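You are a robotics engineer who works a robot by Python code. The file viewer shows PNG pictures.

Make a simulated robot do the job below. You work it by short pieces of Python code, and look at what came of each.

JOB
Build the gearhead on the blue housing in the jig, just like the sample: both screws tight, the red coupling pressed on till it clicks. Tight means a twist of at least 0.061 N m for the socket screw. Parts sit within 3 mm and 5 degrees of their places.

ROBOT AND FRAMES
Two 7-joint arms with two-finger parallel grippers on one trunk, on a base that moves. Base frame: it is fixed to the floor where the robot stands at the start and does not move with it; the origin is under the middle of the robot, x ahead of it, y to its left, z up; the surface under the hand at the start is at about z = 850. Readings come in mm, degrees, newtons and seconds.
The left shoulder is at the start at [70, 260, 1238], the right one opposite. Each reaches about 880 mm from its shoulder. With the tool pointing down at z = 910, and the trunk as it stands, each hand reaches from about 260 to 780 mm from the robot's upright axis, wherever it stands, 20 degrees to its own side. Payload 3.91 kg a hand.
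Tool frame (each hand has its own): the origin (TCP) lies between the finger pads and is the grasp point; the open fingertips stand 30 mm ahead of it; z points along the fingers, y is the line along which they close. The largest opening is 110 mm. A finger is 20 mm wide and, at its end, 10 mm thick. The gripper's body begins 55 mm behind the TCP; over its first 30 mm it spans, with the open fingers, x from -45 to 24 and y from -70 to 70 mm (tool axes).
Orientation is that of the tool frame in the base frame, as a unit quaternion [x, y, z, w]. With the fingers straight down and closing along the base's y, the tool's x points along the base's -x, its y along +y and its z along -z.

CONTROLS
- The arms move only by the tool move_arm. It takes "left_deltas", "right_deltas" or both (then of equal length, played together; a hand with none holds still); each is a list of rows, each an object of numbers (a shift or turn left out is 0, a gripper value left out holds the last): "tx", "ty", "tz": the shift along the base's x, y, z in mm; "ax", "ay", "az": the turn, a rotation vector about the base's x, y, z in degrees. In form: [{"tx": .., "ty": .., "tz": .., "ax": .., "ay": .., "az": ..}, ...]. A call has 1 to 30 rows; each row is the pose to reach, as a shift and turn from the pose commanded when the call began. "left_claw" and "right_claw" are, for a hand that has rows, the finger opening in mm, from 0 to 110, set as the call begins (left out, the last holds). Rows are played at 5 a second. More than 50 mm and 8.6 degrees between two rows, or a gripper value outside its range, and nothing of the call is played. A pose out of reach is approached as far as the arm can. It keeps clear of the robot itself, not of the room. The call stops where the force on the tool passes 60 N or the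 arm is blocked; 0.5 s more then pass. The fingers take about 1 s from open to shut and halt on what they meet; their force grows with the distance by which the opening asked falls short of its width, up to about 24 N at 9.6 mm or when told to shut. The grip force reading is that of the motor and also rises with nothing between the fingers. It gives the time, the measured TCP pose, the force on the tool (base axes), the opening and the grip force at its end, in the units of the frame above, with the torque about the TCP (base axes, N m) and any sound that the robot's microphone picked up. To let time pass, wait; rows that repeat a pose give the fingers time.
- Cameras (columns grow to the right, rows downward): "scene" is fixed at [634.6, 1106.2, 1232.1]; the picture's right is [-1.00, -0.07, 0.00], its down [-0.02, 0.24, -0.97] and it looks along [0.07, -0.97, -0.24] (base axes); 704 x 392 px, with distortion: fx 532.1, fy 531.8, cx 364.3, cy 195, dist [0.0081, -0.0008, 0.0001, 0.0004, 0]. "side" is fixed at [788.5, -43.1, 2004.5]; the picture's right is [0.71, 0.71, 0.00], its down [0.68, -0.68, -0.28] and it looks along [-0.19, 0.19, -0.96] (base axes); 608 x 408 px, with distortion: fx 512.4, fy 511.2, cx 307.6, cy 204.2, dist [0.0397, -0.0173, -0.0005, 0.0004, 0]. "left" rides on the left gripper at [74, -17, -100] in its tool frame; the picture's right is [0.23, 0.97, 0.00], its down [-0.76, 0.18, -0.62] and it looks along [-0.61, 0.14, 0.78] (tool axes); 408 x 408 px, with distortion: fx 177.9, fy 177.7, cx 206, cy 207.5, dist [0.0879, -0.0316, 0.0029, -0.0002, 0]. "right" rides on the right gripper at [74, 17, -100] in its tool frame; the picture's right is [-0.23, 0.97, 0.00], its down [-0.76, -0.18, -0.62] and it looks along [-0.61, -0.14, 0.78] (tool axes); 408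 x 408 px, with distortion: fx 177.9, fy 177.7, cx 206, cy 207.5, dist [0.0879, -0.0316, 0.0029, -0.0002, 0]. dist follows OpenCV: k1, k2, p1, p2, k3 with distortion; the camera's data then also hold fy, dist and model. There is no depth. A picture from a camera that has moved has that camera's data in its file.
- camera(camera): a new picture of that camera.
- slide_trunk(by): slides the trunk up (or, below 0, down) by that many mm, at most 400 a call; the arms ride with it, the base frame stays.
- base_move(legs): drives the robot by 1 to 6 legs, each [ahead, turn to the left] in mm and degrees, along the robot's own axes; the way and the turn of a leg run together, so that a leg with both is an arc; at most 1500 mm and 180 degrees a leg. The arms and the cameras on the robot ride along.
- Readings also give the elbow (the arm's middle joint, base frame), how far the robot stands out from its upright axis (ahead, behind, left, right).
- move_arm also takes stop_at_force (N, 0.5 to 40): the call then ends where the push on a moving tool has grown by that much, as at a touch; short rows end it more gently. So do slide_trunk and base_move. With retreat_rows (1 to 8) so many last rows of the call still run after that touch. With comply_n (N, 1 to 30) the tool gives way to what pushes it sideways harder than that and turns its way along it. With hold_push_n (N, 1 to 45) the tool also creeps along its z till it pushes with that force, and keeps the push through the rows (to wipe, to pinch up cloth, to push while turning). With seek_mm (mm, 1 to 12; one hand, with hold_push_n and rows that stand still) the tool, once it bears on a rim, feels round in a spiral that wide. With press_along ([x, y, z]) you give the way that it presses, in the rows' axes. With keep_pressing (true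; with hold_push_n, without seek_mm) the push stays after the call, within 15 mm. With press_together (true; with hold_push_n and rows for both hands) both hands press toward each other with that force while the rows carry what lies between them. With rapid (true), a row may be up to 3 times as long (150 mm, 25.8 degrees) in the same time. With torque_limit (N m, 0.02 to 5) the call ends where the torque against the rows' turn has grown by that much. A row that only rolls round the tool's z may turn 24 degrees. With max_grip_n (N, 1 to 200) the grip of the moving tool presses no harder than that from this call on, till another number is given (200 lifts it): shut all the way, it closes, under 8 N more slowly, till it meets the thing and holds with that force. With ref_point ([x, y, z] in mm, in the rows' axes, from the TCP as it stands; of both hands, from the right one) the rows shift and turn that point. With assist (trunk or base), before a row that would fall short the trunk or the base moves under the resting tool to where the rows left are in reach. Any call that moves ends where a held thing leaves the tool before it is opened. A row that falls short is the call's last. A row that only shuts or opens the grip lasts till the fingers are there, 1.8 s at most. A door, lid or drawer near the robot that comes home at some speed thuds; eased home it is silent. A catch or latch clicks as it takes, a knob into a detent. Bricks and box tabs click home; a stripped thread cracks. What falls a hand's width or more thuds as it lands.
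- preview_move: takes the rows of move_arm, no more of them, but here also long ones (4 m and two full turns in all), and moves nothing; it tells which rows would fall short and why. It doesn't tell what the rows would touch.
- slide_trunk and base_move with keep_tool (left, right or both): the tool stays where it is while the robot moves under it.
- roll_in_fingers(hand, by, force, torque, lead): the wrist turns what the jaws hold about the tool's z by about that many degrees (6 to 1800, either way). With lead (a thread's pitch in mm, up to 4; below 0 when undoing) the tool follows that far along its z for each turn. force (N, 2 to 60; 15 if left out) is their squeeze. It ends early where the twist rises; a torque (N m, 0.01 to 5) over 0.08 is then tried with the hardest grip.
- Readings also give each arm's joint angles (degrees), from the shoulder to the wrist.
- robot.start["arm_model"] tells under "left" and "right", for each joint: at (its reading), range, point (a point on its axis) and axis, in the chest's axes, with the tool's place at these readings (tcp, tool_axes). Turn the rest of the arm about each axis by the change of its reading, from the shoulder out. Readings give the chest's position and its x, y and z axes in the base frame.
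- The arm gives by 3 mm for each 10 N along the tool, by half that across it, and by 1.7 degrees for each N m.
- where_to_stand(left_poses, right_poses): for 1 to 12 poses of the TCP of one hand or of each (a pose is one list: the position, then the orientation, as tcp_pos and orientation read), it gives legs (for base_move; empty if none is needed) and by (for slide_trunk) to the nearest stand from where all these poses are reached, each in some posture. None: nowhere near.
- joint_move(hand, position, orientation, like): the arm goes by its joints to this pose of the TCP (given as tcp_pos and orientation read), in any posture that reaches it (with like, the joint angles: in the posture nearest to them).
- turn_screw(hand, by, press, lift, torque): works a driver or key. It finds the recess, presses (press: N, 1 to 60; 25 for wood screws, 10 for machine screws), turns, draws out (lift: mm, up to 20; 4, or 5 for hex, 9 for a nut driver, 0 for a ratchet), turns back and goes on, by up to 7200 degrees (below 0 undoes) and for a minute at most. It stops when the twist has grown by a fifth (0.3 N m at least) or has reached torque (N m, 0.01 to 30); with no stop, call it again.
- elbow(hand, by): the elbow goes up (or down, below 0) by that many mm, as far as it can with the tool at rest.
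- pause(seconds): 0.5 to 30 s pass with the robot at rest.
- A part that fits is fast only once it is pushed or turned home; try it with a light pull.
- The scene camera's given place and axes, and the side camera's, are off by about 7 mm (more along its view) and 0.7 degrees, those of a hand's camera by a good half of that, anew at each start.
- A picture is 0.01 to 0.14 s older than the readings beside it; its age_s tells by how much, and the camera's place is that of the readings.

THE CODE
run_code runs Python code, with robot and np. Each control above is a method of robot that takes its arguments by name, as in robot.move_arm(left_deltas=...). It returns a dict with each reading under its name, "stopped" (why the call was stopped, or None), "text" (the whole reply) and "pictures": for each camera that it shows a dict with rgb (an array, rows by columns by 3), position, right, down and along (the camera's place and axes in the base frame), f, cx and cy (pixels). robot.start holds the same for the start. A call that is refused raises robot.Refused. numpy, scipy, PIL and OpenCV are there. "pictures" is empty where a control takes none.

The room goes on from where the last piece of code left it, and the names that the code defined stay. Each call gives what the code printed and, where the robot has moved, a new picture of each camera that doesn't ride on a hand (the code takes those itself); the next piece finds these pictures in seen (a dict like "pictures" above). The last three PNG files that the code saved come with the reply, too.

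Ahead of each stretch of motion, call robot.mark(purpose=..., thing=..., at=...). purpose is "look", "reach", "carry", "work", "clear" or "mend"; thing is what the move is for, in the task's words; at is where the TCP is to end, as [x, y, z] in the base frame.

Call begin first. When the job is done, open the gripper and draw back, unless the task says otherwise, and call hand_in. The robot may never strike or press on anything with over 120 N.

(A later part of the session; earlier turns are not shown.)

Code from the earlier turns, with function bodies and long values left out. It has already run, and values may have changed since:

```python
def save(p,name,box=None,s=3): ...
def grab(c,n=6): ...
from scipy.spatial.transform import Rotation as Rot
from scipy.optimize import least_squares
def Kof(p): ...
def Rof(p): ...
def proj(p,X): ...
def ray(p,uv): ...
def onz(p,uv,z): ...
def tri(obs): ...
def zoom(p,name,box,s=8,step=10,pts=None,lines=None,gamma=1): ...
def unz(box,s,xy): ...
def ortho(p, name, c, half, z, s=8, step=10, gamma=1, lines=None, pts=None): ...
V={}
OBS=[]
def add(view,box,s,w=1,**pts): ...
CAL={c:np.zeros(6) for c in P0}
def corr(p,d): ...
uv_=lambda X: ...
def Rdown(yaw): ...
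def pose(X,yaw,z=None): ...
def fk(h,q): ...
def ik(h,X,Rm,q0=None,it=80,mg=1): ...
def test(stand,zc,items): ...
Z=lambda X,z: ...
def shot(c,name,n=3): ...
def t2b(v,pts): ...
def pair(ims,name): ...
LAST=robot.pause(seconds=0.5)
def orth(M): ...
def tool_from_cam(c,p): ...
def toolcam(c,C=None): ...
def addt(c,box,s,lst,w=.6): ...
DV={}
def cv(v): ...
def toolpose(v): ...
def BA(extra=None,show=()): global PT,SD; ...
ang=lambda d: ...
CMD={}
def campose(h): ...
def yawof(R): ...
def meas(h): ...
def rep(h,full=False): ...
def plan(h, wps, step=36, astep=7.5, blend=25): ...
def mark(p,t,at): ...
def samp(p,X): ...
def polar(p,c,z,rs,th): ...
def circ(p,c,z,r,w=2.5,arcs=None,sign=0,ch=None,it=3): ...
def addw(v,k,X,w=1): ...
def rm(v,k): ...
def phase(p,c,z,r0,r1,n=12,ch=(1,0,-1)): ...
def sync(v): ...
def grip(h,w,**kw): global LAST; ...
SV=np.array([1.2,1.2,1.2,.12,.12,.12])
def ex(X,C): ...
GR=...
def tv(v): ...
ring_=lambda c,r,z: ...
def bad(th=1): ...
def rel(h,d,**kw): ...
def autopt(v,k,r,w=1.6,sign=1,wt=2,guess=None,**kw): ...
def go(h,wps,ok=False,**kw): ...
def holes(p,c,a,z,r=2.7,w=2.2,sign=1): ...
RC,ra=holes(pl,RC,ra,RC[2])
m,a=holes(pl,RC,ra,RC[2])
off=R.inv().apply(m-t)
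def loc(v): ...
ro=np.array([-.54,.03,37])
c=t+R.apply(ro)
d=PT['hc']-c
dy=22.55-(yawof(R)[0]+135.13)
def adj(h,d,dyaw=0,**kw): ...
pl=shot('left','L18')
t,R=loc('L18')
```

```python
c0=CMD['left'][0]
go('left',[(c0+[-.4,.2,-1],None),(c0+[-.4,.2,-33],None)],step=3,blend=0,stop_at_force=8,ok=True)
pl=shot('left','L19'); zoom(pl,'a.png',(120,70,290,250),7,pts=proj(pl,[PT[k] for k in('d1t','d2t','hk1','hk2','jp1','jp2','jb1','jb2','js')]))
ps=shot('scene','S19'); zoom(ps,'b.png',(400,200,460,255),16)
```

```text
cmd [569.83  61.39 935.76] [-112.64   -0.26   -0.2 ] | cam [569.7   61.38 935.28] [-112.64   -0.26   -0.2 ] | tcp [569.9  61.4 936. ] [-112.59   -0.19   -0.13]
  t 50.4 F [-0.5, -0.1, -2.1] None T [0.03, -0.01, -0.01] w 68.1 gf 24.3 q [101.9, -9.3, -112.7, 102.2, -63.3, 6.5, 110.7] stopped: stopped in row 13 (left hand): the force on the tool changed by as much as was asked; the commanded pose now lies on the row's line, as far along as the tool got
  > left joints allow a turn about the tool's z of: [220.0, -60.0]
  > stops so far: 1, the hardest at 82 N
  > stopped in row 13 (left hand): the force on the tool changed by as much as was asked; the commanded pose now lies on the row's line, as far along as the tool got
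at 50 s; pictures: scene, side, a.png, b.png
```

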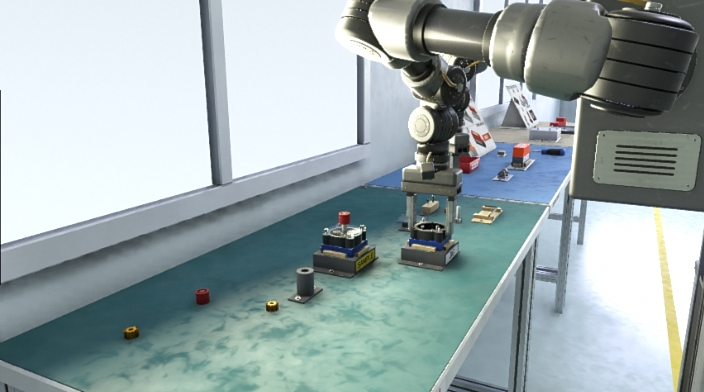

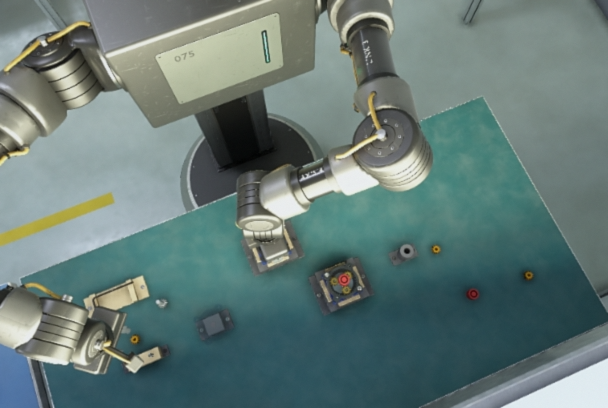

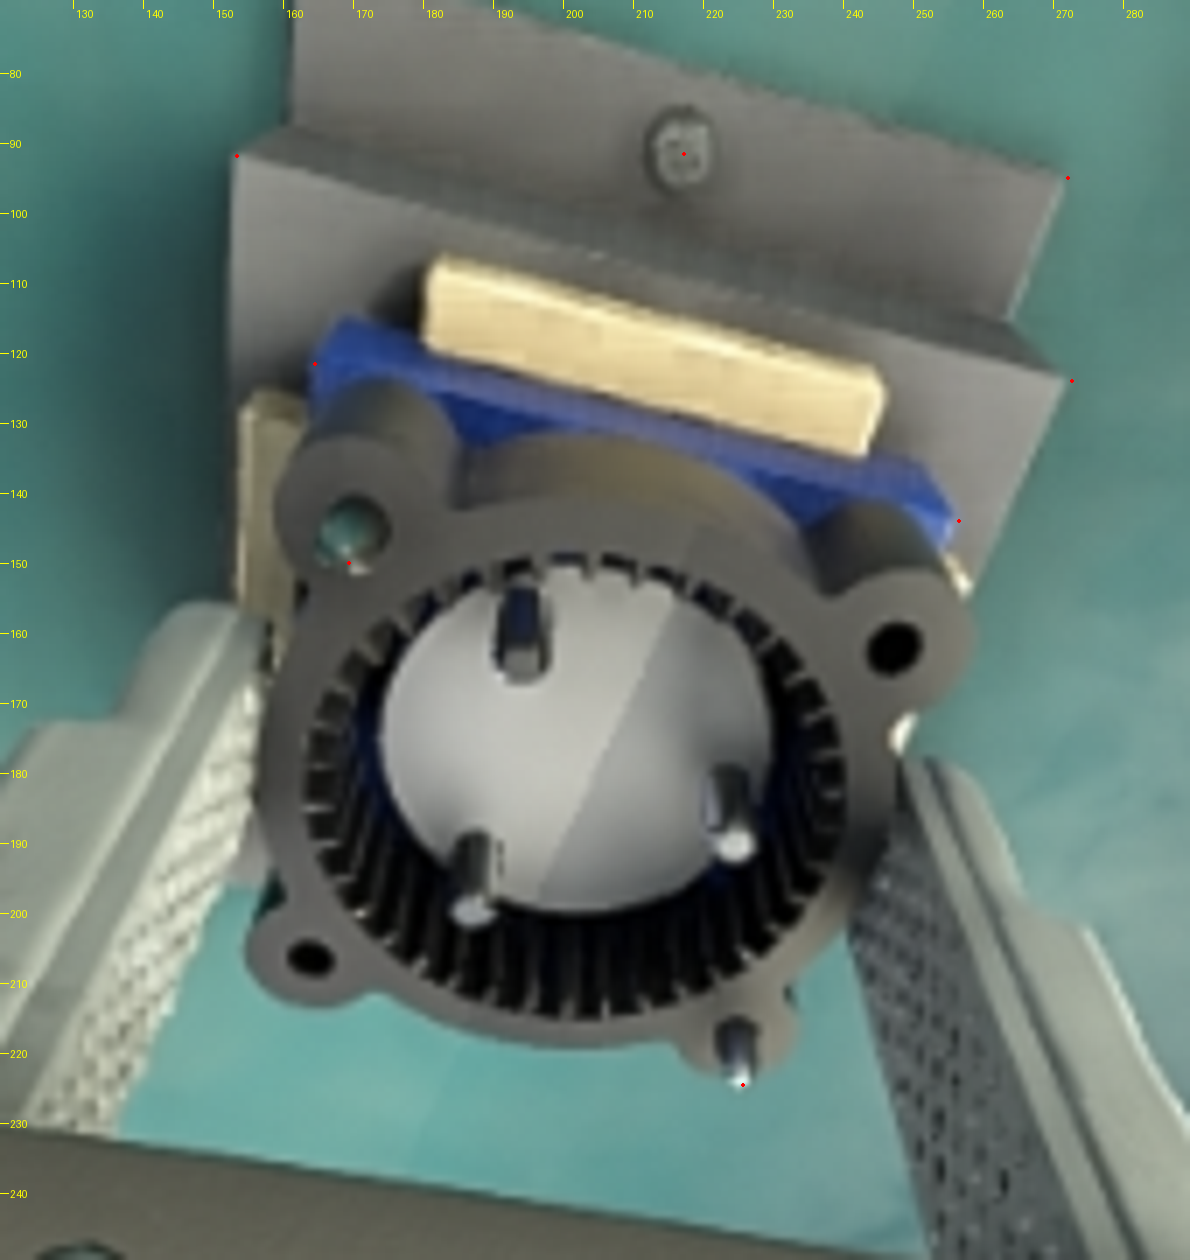

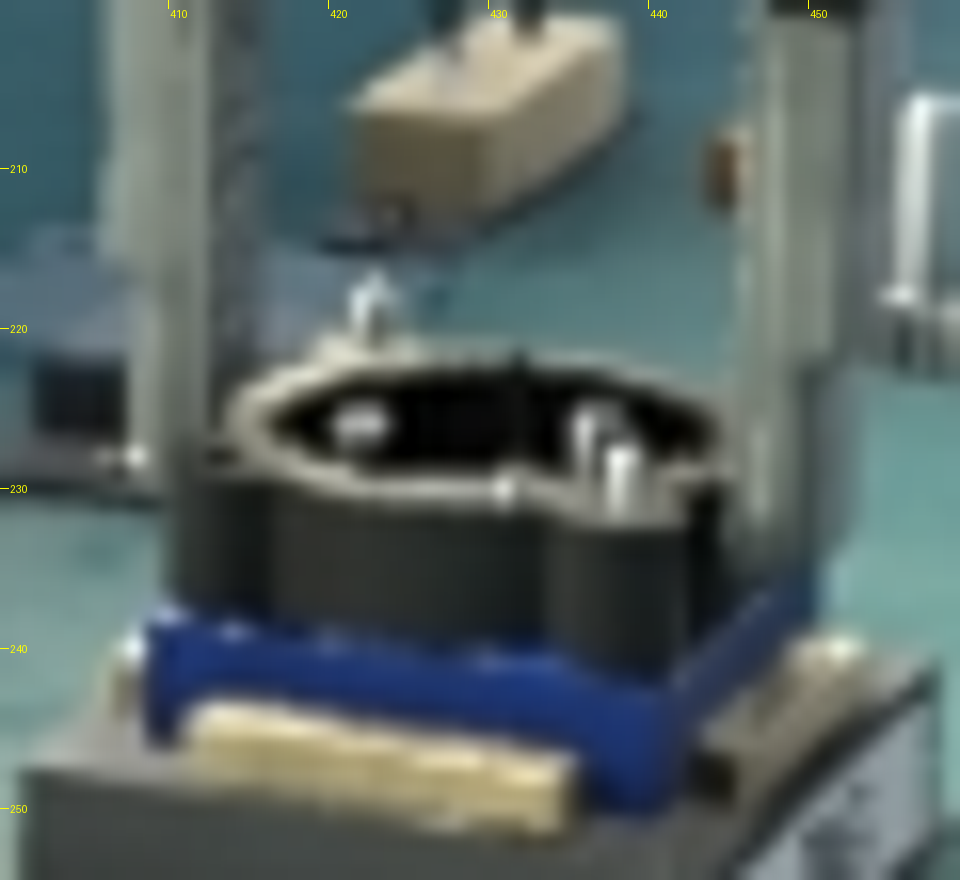

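```python
CMD['left'][1]=Rdown(-112.7)
mark('clear','ring gear',Z(PT['hc'],972))
rel('left',[0,0,36],claw=80,pre=2,step=24)
pl=shot('left','L20'); zoom(pl,'b.png',(130,50,280,220),7,pts=proj(pl,[PT[k] for k in('d1t','d2t','hk1','hk2','jp1','jp2','jb1','jb2','js')]))
mark('reach','planet gear',Z(PT['p1'],886))
go('left',[([680,215,990],-108),(Z(PT['p1'],950),-103.7),(Z(PT['p1'],920),-103.7)],blend=25,claw=32)
rel('left',[0,0,-18],step=6,stop_at_force=8)
pl=shot('left','L21'); zoom(pl,'a.png',(150,120,260,220),10,pts=proj(pl,[PT[k] for k in('p1','hq1','hq2','hs1')]))
def planet(p,c,z):
    X,r_,e=circ(p,c,z,3.4,2.8,sign=1,it=4); ph,a=phase(p,X,z,8.5,10); print('planet',X,'r %.2f e %.2f phase %.1f amp %.0f'%(r_,e,ph,a)); return X,ph
X,ph=planet(pl,PT['p1'],PT['p1'][2]); t,R=toolpose('L21'); print(X-t)
```

```text
cmd [569.83  61.39 971.76] [-112.7    0.     0. ] | cam [568.26  60.64 971.39] [-112.56   -0.26   -0.16] | tcp [568.1  60.6 971.3] [-112.59   -0.19   -0.13]
  t 52.1 F [-0.9, 0.2, -0.8] None T [-0.02, -0.02, 0.01] w 80.2 gf 0.0 q [105.6, -8.3, -109.2, 103.8, -65.3, 10.1, 111.7] stopped: None
  > left joints allow a turn about the tool's z of: [250.0, -60.0]
  > stops so far: 1, the hardest at 82 N
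cmd [837.37 318.23 920.  ] [-103.7    0.     0. ] | cam [838.99 318.87 919.6 ] [-103.83    0.05   -0.11] | tcp [836.9 316.7 919.3] [-103.81    0.14   -0.18]
  t 55.1 F [0.2, 1.1, -0.1] None T [-0.02, 0.03, 0.03] w 31.8 gf 0.0 q [102.2, 32.2, -125.0, 92.2, -61.3, 9.3, 68.0] stopped: None
  > left joints allow a turn about the tool's z of: [240.0, -110.0]
  > stops so far: 1, the hardest at 82 N
cmd [837.37 318.23 902.  ] [-103.7    0.     0. ] | cam [837.21 317.88 901.84] [-103.86   -0.03   -0.  ] | tcp [836.9 319.3 902.3] [-103.81    0.      0.  ]
  t 56.5 F [0.3, -0.5, 0.3] None T [0.03, -0.01, 0.0] w 31.8 gf 0.1 q [100.1, 32.0, -125.1, 91.4, -60.1, 7.8, 67.6] stopped: None
  > left joints allow a turn about the tool's z of: [240.0, -110.0]
  > stops so far: 1, the hardest at 82 N
planet [837.31 318.96 859.4 ] r 3.10 e 0.05 phase 0.7 amp 16
[  0.1    1.07 -42.44]
at 57 s; pictures: scene, side, b.png, a.png
```

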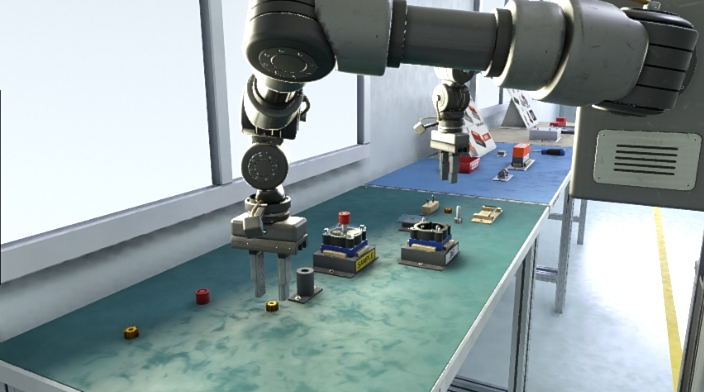

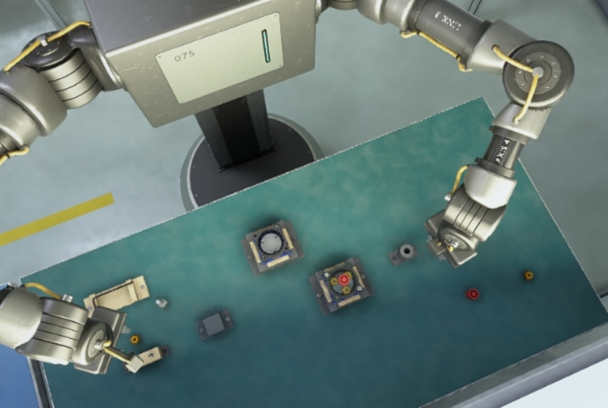

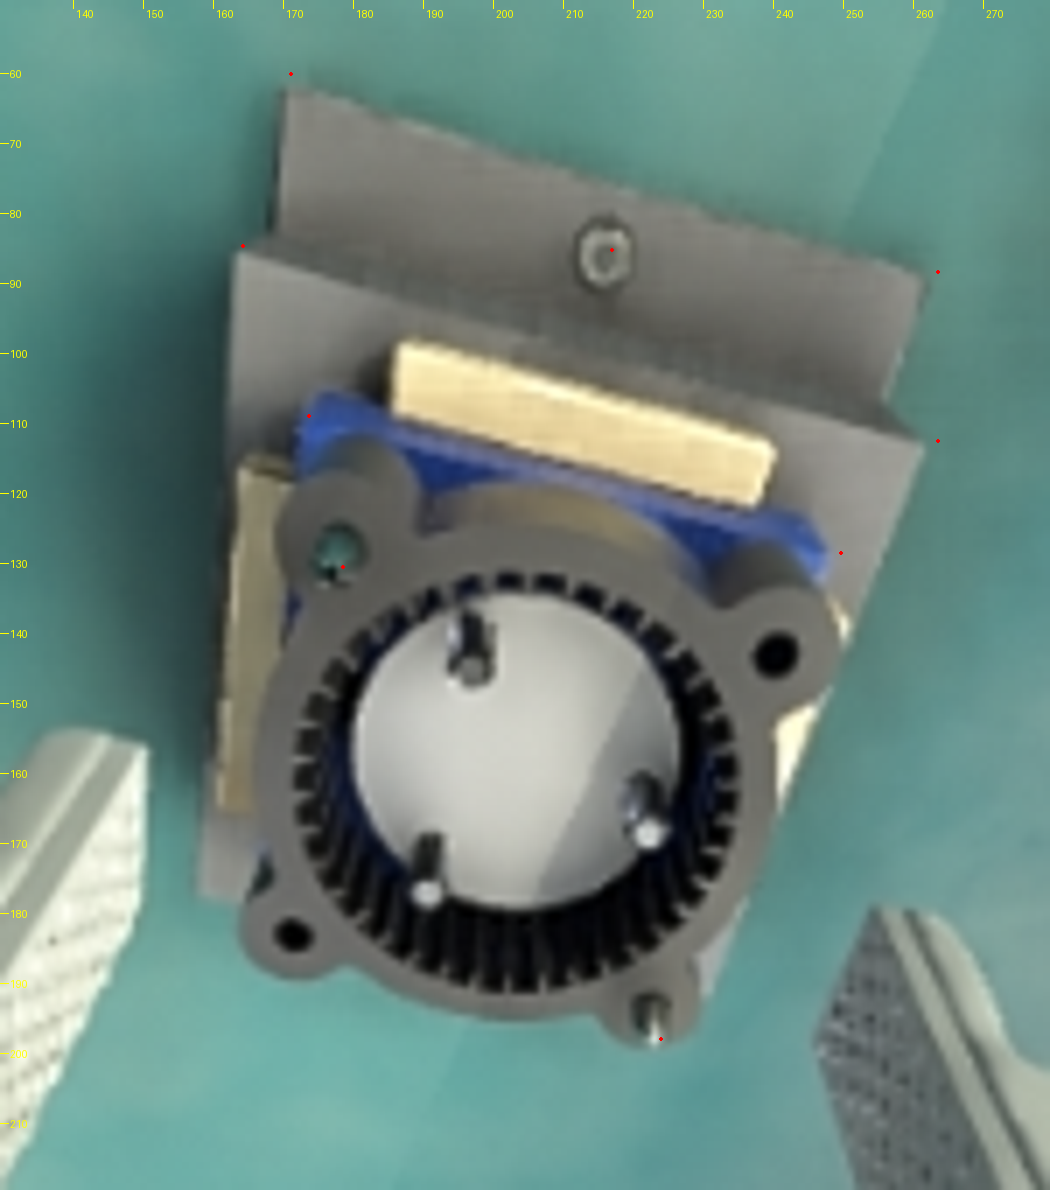

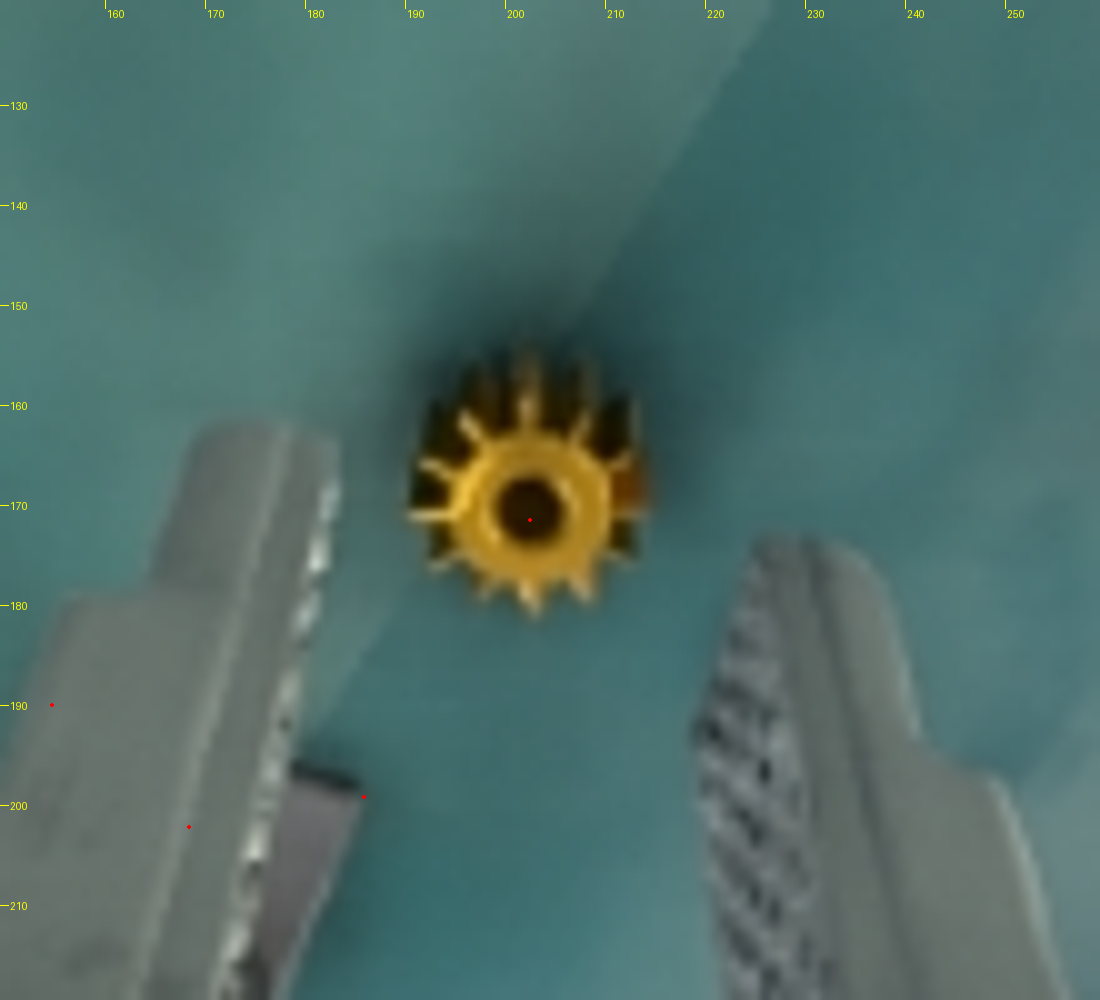

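```python
add('L20',(130,50),7,jp1=(286,84),jp2=(927,279),hk1=(301,424),hk2=(832,557),js=(605,255),jb1=(237,254),jb2=(926,446),d2t=(654,1036),rF=(776,654),rN=(293,935),pA=(647,833),pB=(474,666),pC=(427,891))
add('L19',(120,70),7,jp2=(1068,179),hk1=(311,364),hk2=(956,518),js=(681,154),jb1=(236,156),jb2=(1070,380),d2t=(741,1080),pA=(735,844),pB=(523,662),pC=(472,907))
add('left0',(0,0),1)
addw('L21','p1',X,1.5); add('L21',(150,120),10,hq2=(366,792))
addt('left',(150,120),10,[((10,-15.9,30),(339,437)),((10,15.9,30),(757,537)),((-10,15.9,30),(692,735))])
addt('left',(130,50),7,[((10,-40.1,30),(149,745)),((10,40.1,30),(875,905)),((-10,40.1,30),(811,1040))])
BA(ex,['hc','p1','hq2','jp1','jb1','pA','pB','pC'])
for v,b,L in[('L19',(120,70),[(735,844),(523,662),(472,907)]),('L20',(130,50),[(647,833),(474,666),(427,891)])]:
  for z in(910,912,914):
    Q=onz(cv(v),unz(b,7,L),z); m=Q.mean(0); print(v,z,m,np.linalg.norm(Q-m,axis=1),np.round([ang(q-m) for q in Q],1))
for z in(912.4,913.4,914.4):
    a=circ(cv('L20'),PT['tF'],z,2.7,2,sign=1)[0]; b=circ(cv('L20'),PT['tN'],z,2.7,2,sign=1)[0]; print(z,(a+b)/2,np.linalg.norm(a-b),ang(a-b))
for z in(900,901): print(circ(cv('L20'),PT['hc'],z,23,sign=-1))
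```

```text
cost 87.15824112012226 364
scene [ 0.47 -2.28  4.07  0.34  0.34  0.11] [1.77 2.   1.78 0.11 0.09 0.12]
side [-2.85 -1.47 -1.81 -0.05  0.18  0.5 ] [2.96 3.71 1.69 0.18 0.14 0.08]
left [ 2.73  0.49  6.73 -0.13  0.14 -0.09] [0.45 0.38 0.33 0.14 0.16 0.09]
right [-3.97 -0.78 -2.29  0.04  0.04  0.48] [0.55 0.5  0.62 0.15 0.15 0.12]
  L10 [ 0.26 -0.04  0.12 -0.09  0.07 -0.06]
  L17 [ 0.18  0.25  0.37  0.04  0.   -0.01]
  L18 [-0.48 -0.07  0.04  0.01 -0.03  0.03]
  L20 [ 0.82  0.04 -1.26  0.01  0.01  0.04]
  L19 [ 0.21  0.17 -0.1   0.   -0.03  0.  ]
  L21 [ 0.02  0.43  0.06 -0.01 -0.01  0.01]
hc [569.32  59.94 895.15] [0.39 0.48 0.68] scene0:0.3 side0:0.3 left0:0.3 R1:0.0
p1 [837.3  318.28 859.07] [0.57 0.56 0.8 ] scene0:0.2 side0:0.0 left0:0.1 L1:0.1 L2:0.1 L21:0.1
hq2 [819.58 282.68 850.06] [0.57 0.61 0.96] L2:0.2 L1:0.4 scene0:0.3 L4:0.2 L21:0.1
jp1 [550.88 134.86 850.71] [0.44 0.46 0.8 ] left0:0.2 R1:0.2 L5:0.2 scene0:0.2 L10:0.3 L17:0.1 L20:0.1
jb1 [544.24 120.04 876.68] [0.43 0.44 0.81] L5:0.1 left0:0.2 scene0:1.2 L7:0.3 L9:0.4 L10:0.1 L17:0.2 L20:0.0 L19:0.1
pA [586.12  52.57 912.21] [0.43 1.87 3.08] L20:0.1 L19:0.1
pB [567.66  79.58 915.95] [0.6  1.39 3.31] L20:0.0 L19:0.0
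pC [554.73  48.43 911.73] [0.8  1.91 3.02] L20:0.1 L19:0.1
L19 910 [569.1  58.4 910. ] [18.58 18.65 18.52] [ -23.1   97.2 -142.8]
L19 912 [569.36  59.61 912.  ] [18.27 18.34 18.21] [ -23.1   97.2 -142.8]
L19 914 [569.62  60.82 914.  ] [17.96 18.03 17.9 ] [ -23.1   97.2 -142.8]
L20 910 [569.14  58.85 910.  ] [18.47 18.82 18.64] [ -23.6   96.4 -142.7]
L20 912 [569.33  59.77 912.  ] [18.24 18.58 18.4 ] [ -23.6   96.4 -142.7]
L20 914 [569.52  60.69 914.  ] [18.   18.34 18.17] [ -23.6   96.4 -142.7]
912.4 [569.21  59.11 912.4 ] 75.41663931020656 22.440619699105188
913.4 [569.31  59.58 913.4 ] 74.92806112318159 22.4396420419705
914.4 [569.4   60.05 914.4 ] 74.43839495382602 22.436606509658414
(array([569.24,  59.67, 900.  ]), np.float64(22.869112221065766), np.float64(0.11753124379799473))
(array([569.33,  60.1 , 901.  ]), np.float64(22.73026084206986), np.float64(0.08061319465255501))
at 57 s; pictures: none, as the robot has not moved
```

```python
p=tv('L16'); th=np.linspace(0,2*np.pi,100)
zoom(p,'a.png',(150,115,265,175),12,lines=[proj(p,ring_([.54,.04],34,z)) for z in(-20,-37,-40)],gamma=.7)
print(circ(p,[.54,.04],-20,34,1.5,arcs=[(-25,25),(155,205)]))
ps=shot('scene','S21'); SC=PT['scpl']
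pair([zoom(ps,None,(403,210,455,252),14,lines=[proj(ps,ring_(PT['hc'],34,z)) for z in(913.3,)],gamma=.7),zoom(ps,None,(317,215,372,260),14,lines=[proj(ps,ring_(SC,34,z)) for z in(913.3,)],gamma=.7)],'b.png')
p=cv('L20'); zoom(p,'c.png',(160,100,260,205),11,lines=[proj(p,ring_(PT['hc'],34,z)) for z in(895.2,915.2)],gamma=.7)
```

```text
(array([  0.5 ,   0.08, -20.  ]), np.float64(34.031436770588975), np.float64(0.05302832447038952))
at 57 s; pictures: a.png, b.png, c.png
```

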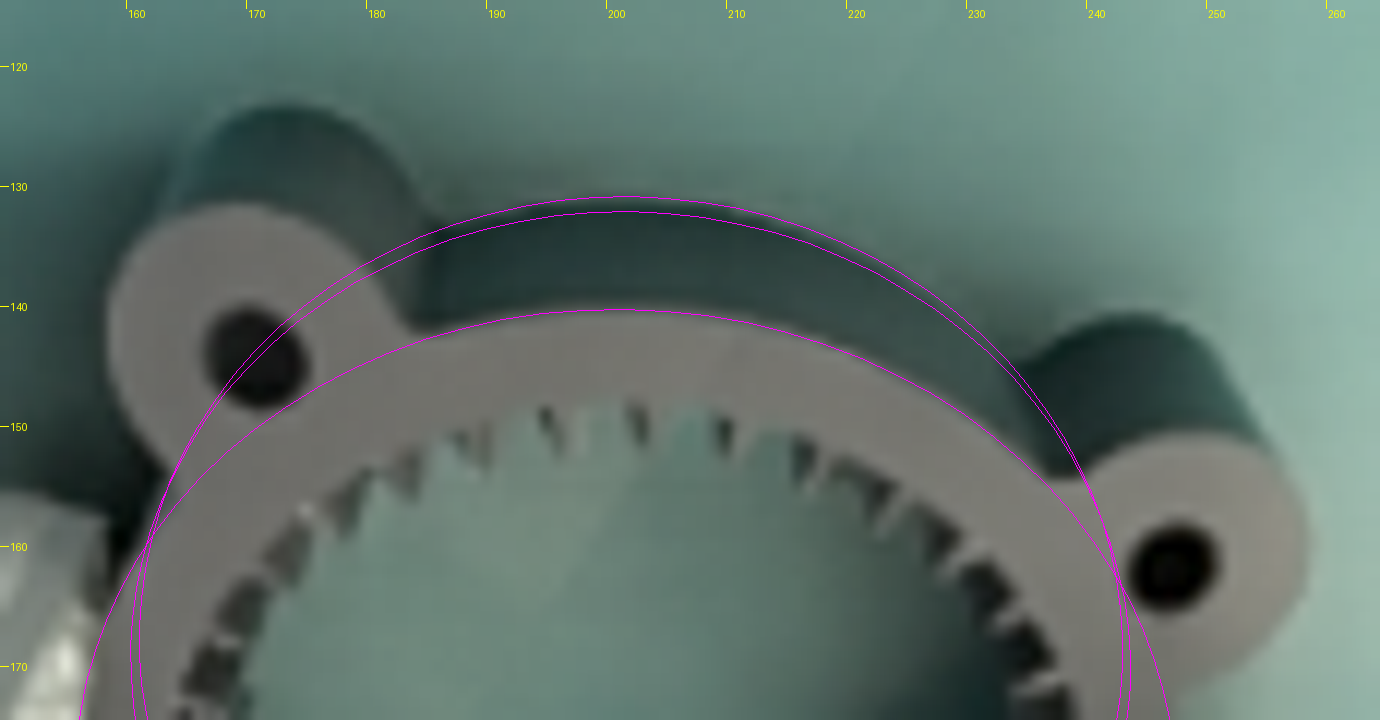

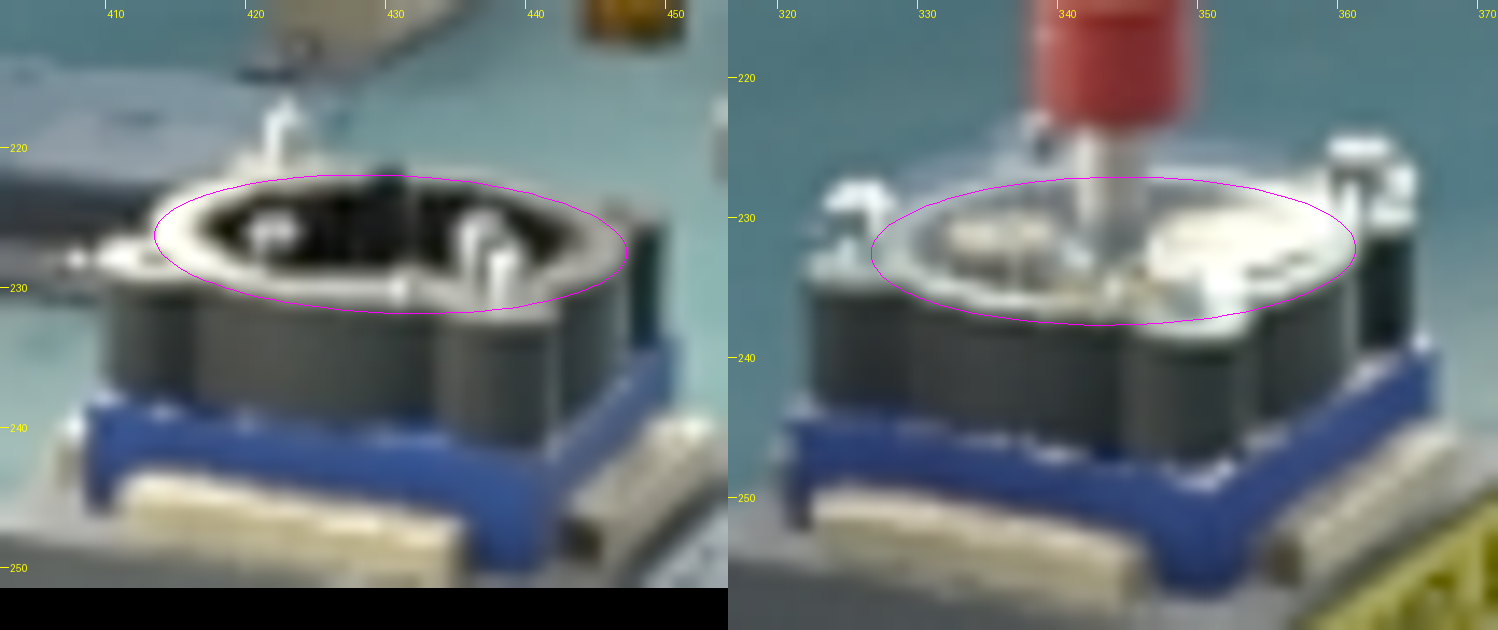

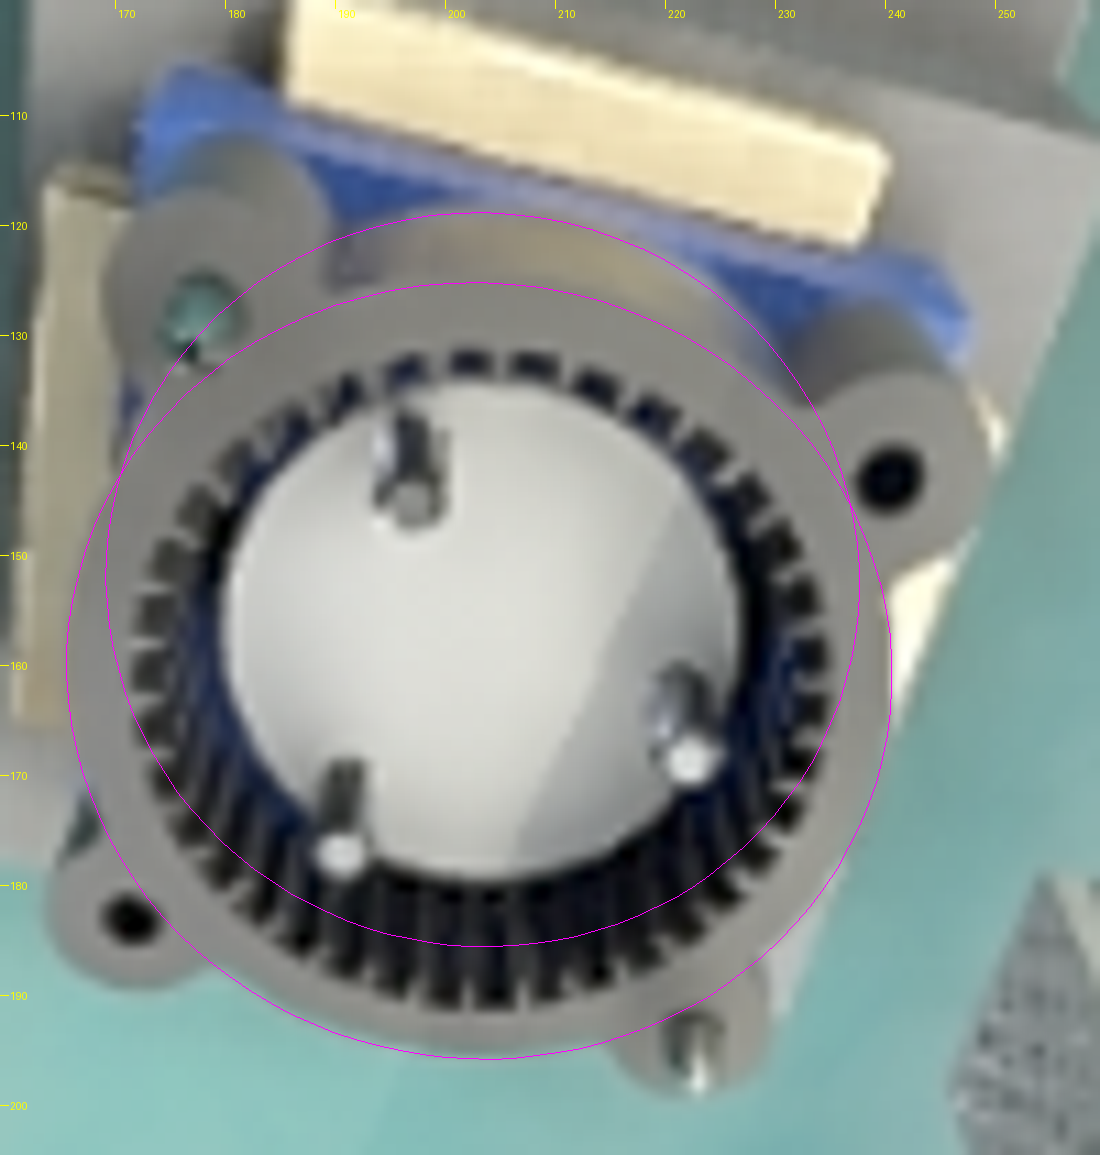

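```python
t,R=toolpose('L21'); d=PT['p1']-t; print(d)
adj('left',[d[0],d[1],884.6-t[2]],0,step=6,stop_at_force=6)
grip('left',0,max_grip_n=14); assert 15<LAST['left_grip_width']<23
pl=shot('left','L22'); t,R=toolpose('L22'); print(t[2]-PT['p1'][2]); planet(tv('L22'),[0,0],-25.5)
HC=PT['hc'].copy(); CA=-23.0
pin=lambda a,z=913:np.array([HC[0]+18*np.cos(np.radians(a)),HC[1]+18*np.sin(np.radians(a)),z])
zoom(pl,'b.png',(150,120,260,220),10)
mark('carry','planet gear',pin(CA,945))
go('left',[(Z(PT['p1'],965),None),([680,215,990],-108),(pin(CA,985),-111.5),(pin(CA,970),-111.5)],blend=22,step=32)
rel('left',[0,0,-13],step=5)
pl=shot('left','L23'); zoom(pl,'a.png',(110,60,270,230),7,pts=proj(pl,[PT[k] for k in('d1t','d2t','hk1','hk2','jp1','jp2','jb1','jb2','js')]+[pin(CA+a) for a in(0,120,240)]))
planet(tv('L23'),[0,0],-25.5)
ps=shot('scene','S23'); zoom(ps,'c.png',(400,200,460,255),16)
```

```text
[  0.1    0.78 -43.  ]
cmd [837.47 319.01 884.53] [-103.7    0.     0. ] | cam [840.08 319.77 884.4 ] [-103.81    0.09    0.03] | tcp [837.  319.8 885.2] [-103.81    0.16   -0.02]
  t 57.9 F [-0.1, 0.5, -0.6] None T [0.0, 0.03, 0.0] w 31.8 gf 0.0 q [98.8, 31.4, -126.9, 90.3, -57.8, 7.4, 67.4] stopped: None
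  > left joints allow a turn about the tool's z of: [240.0, -110.0]
  > stops so far: 1, the hardest at 82 N
cmd [837.47 319.01 884.53] [-103.7    0.     0. ] | cam [839.76 319.49 884.28] [-103.81    0.1     0.02] | tcp [836.7 319.5 885.1] [-103.81    0.16   -0.02]
  t 58.9 F [0.1, 1.0, 0.4] [0.13, -0.19, 0.1] T [0.02, -0.03, 0.01] w 19.3 gf 13.0 q [98.8, 31.3, -126.8, 90.3, -57.9, 7.4, 67.4] stopped: None
  > left joints allow a turn about the tool's z of: [240.0, -110.0]
  > stops so far: 1, the hardest at 82 N
25.20795585683595
planet [ -0.02   0.02 -25.5 ] r 3.13 e 0.06 phase 14.4 amp 10
cmd [585.89  52.9  970.  ] [-111.5    0.     0. ] | cam [587.16  51.89 970.59] [-111.31    0.04   -0.19] | tcp [587.7  50.1 970.9] [-111.35    0.06   -0.09]
  t 62.6 F [0.4, -1.1, 0.3] None T [0.01, 0.01, 0.02] w 19.3 gf 13.2 q [105.3, -8.6, -109.9, 99.0, -65.9, 11.7, 108.7] stopped: None
  > left joints allow a turn about the tool's z of: [220.0, -60.0]
  > stops so far: 1, the hardest at 82 N
cmd [585.89  52.9  957.  ] [-111.5    0.     0. ] | cam [586.44  52.23 955.  ] [-111.29    0.19   -0.21] | tcp [586.2  52.  956.3] [-111.35    0.22   -0.12]
  t 63.7 F [-0.9, 0.0, -0.4] None T [0.01, 0.01, 0.0] w 19.3 gf 12.7 q [103.6, -8.7, -110.9, 98.9, -65.4, 10.1, 108.6] stopped: None
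  > left joints allow a turn about the tool's z of: [220.0, -60.0]
  > stops so far: 1, the hardest at 82 N
planet [ -0.23  -0.13 -25.5 ] r 3.17 e 0.11 phase -14.8 amp 13
at 64 s; pictures: scene, side, b.png, a.png, c.png
```

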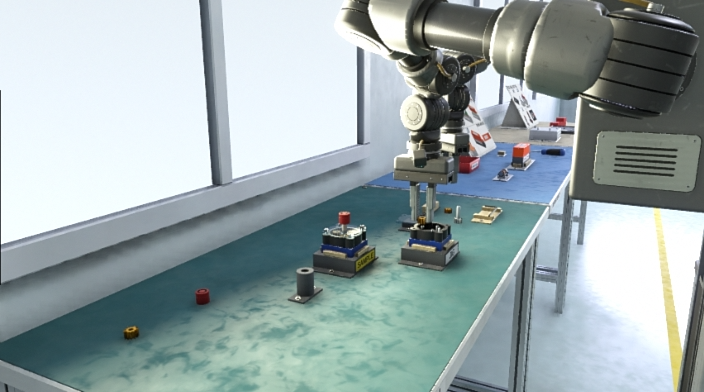

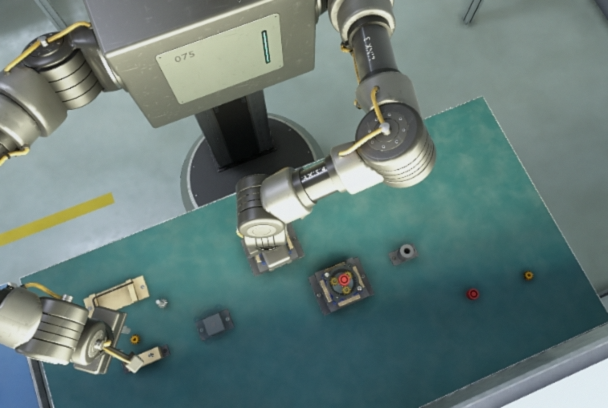

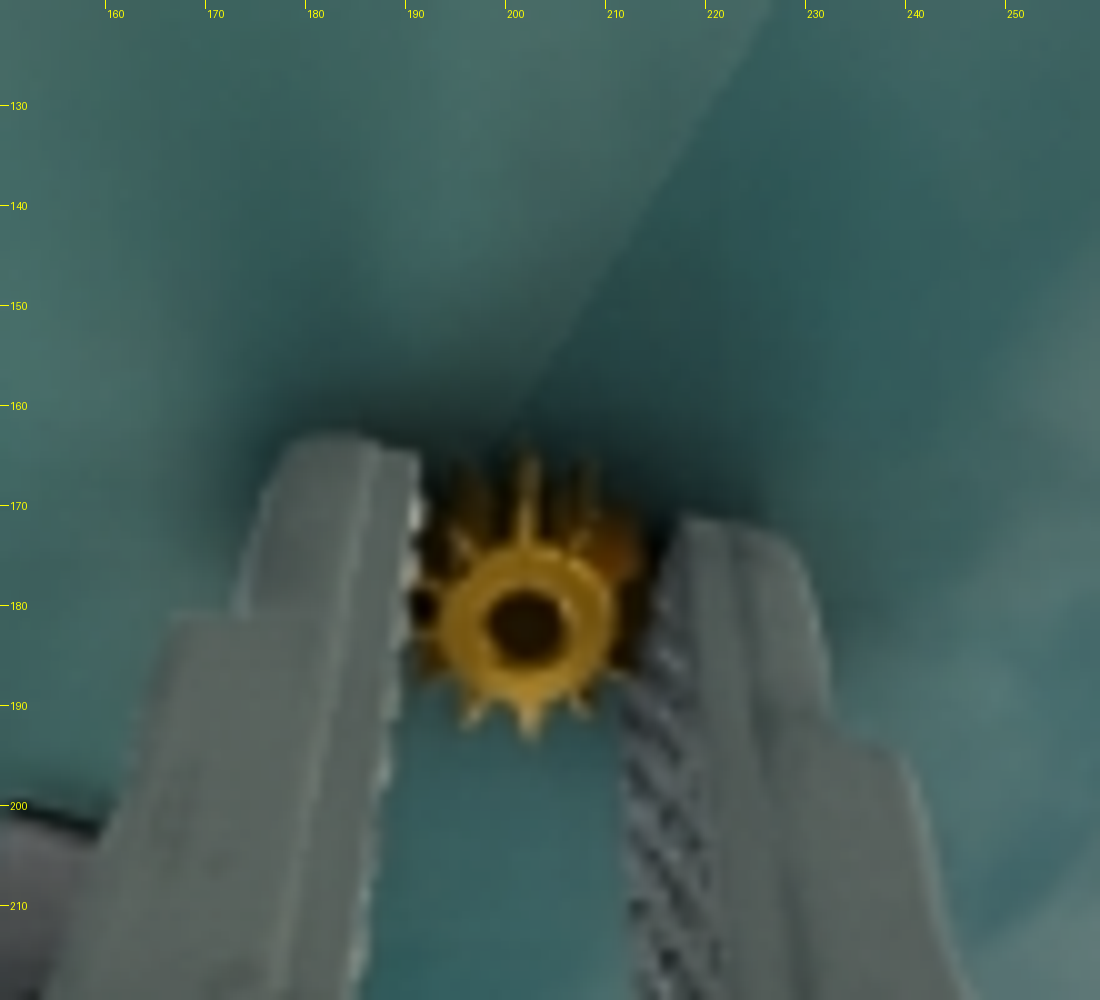

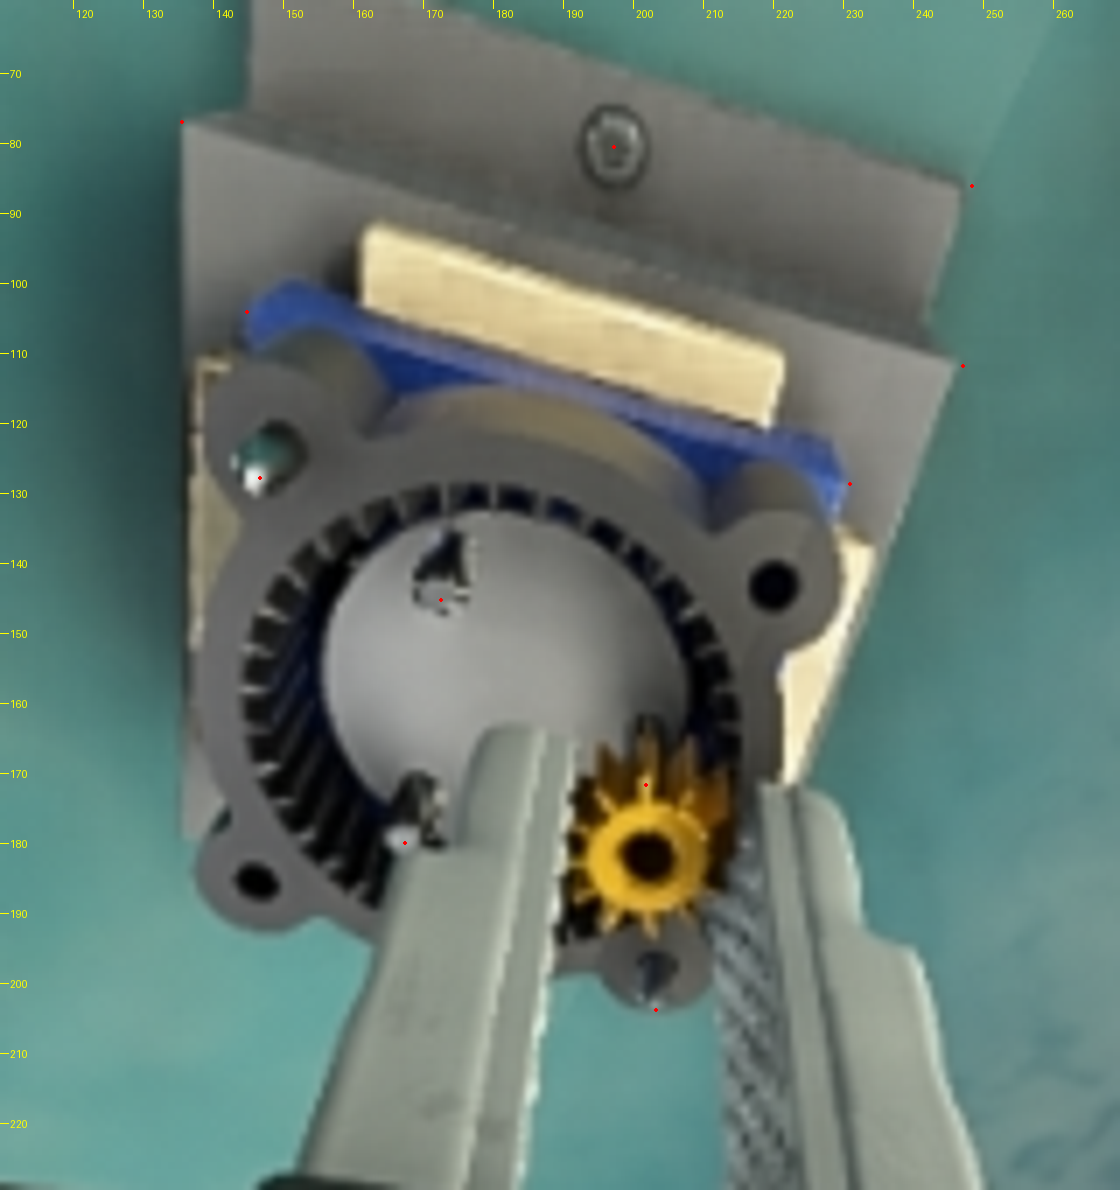

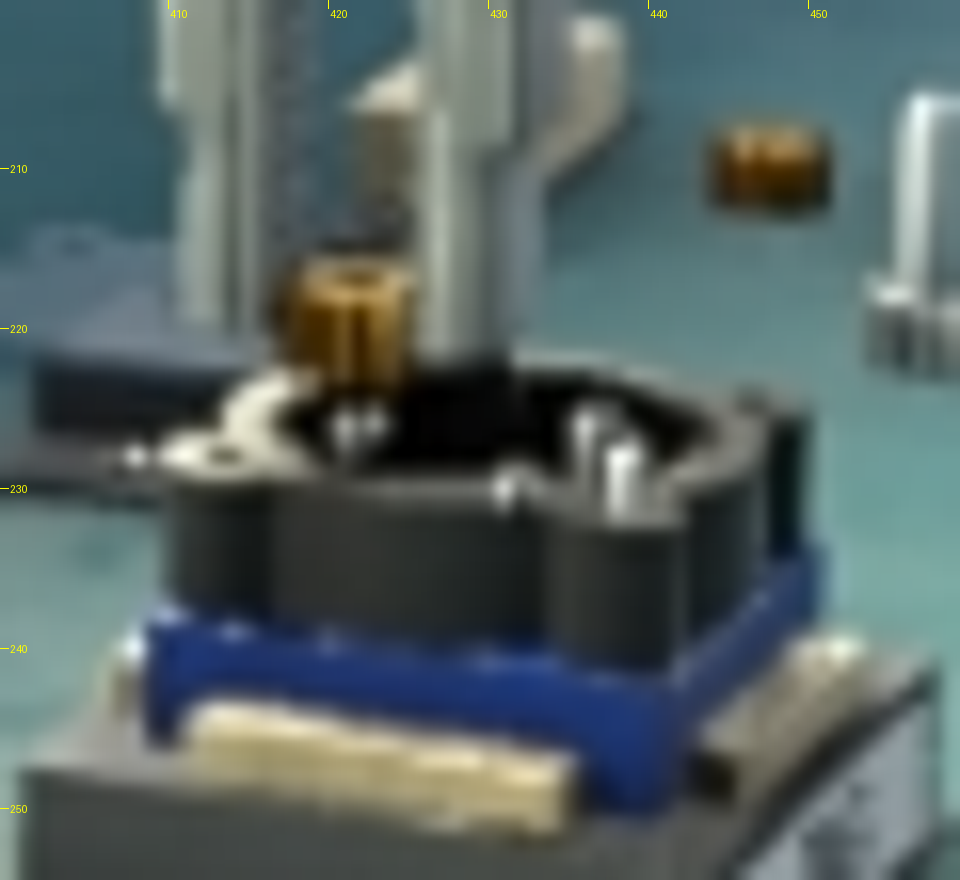

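```python
add('L23',(110,60),7,jp2=(968,186),hk1=(243,318),hk2=(850,485),js=(614,146),jb1=(182,121),jb2=(960,366),pC=(402,839),pB=(440,598))
for v in('L20','L23'):
    autopt(v,'rF',2.7,guess=Z(PT['tF'],914.5),w=2); autopt(v,'rN',2.7,guess=Z(PT['tN'],914.5),w=2)
add('S23',(400,200),16,rF=(226,456),rN=(751,403))
GR+=[('rF','rN'),('pA','pB','pC')]
ex0=ex
def ex(X,C):
    r=list(ex0(X,C))
    for a,b in[('tF','tN'),('rF','rN'),('rA','rC'),('rB','rD')]: r.append((np.linalg.norm(X[a]-X[b])-73.6)/.1)
    return r
BA(ex,['hc','rF','rN','pA','pB','pC'])
t,R=toolpose('L23'); HC=PT['hc'].copy(); print(t,yawof(R)); c=t+R.apply([0.1,0,36]); d=pin(CA)-c; print(d, (PT['rF']+PT['rN'])/2, np.mean([PT[k] for k in('pA','pB','pC')],0))
```

```text
L20 rF [603.79  74.29 914.5 ] r 2.67 e 0.05
L20 rN [535.03  45.89 914.5 ] r 2.62 e 0.05
L23 rF [603.28  74.81 914.5 ] r 2.66 e 0.00
L23 rN [535.65  46.86 914.5 ] r 2.64 e 0.05
cost 101.01966012600957 395
scene [ 0.44 -2.63  4.47  0.34  0.34  0.1 ] [1.76 1.94 1.67 0.11 0.09 0.12]
side [-2.58 -1.61 -1.44 -0.05  0.17  0.5 ] [2.92 3.7  1.61 0.18 0.14 0.08]
left [ 2.67  0.54  6.76 -0.11  0.16 -0.09] [0.44 0.37 0.33 0.14 0.16 0.09]
right [-3.95 -0.79 -2.32  0.03  0.03  0.48] [0.55 0.5  0.62 0.15 0.15 0.12]
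  L17 [ 0.17  0.21  0.44  0.05  0.   -0.01]
  L18 [-0.48 -0.12  0.13  0.01 -0.03  0.03]
  L20 [ 0.73 -0.28 -0.6   0.04  0.05  0.04]
  L19 [ 0.23  0.19 -0.11  0.02 -0.03 -0.  ]
  L21 [-0.1   0.55  0.05 -0.01 -0.01  0.01]
  L23 [ 0.28  0.16 -0.76 -0.06 -0.02  0.  ]
hc [569.38  60.12 895.45] [0.37 0.41 0.56] scene0:0.2 side0:0.3 left0:0.3 R1:0.1
rF [603.58  74.74 914.83] [0.37 0.43 0.6 ] L20:0.1 L23:0.1 S23:0.0
rN [535.56  46.62 914.81] [0.38 0.44 0.57] L20:0.2 L23:0.2 S23:0.2
pA [586.09  53.75 913.92] [0.41 0.93 1.48] L20:0.1 L19:0.1
pB [567.42  78.62 913.91] [0.45 0.69 1.47] L20:0.6 L19:0.1 L23:0.5
pC [555.2   49.97 913.93] [0.54 0.93 1.47] L20:0.0 L19:0.2 L23:0.2
[586.7   52.42 955.78] [-111.3     0.12   -0.21]
[-0.69  0.45 -6.78] [569.57  60.68 914.82] [569.57  60.78 913.92]
at 64 s; pictures: none, as the robot has not moved
```

```python
HC=Z((PT['rF']+PT['rN'])/2,PT['hc'][2]); ZR=PT['rF'][2]
d=pin(CA)-c; c0=CMD['left'][0]
go('left',[(c0+Z(d,-2.5),None),(c0+Z(d,ZR+30.7-t[2]),None)],step=2,blend=0,stop_at_force=4,ok=True)
def jl(v,keys=('rF','rN'),w=2.6):
    for k in keys: autopt(v,k,2.7,w=w,it=4)
    return loc(v)
pl=shot('left','L24'); t,R=jl('L24'); planet(tv('L24'),[0,0],-25.5)
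zoom(cv('L24'),'a.png',(130,100,250,220),9,gamma=.7)
ps=shot('scene','S24'); zoom(ps,'c.png',(400,200,460,255),16)
```

```text
cmd [585.38  53.91 946.75] [-111.5    0.     0. ] | cam [586.2   52.59 948.29] [-111.31    0.15   -0.08] | tcp [584.7  53.5 947.4] [-111.35    0.16   -0.03]
  t 65.4 F [0.3, 0.7, 3.5] None T [0.01, -0.06, 0.05] w 19.3 gf 12.7 q [102.6, -8.8, -111.4, 99.0, -65.2, 8.9, 108.7] stopped: None
  > left joints allow a turn about the tool's z of: [220.0, -60.0]
  > stops so far: 1, the hardest at 82 N
L24 rF [604.22  73.15 914.83] r 2.68 e 0.05
L24 rN [535.69  44.77 914.81] r 2.65 e 0.05
loc L24 [585.6   53.81 947.34] [-111.32    0.18   -0.1 ] cost 0.9
planet [ -0.2   -0.13 -25.5 ] r 3.20 e 0.11 phase 14.7 amp 16
at 65 s; pictures: scene, side, a.png, c.png
```

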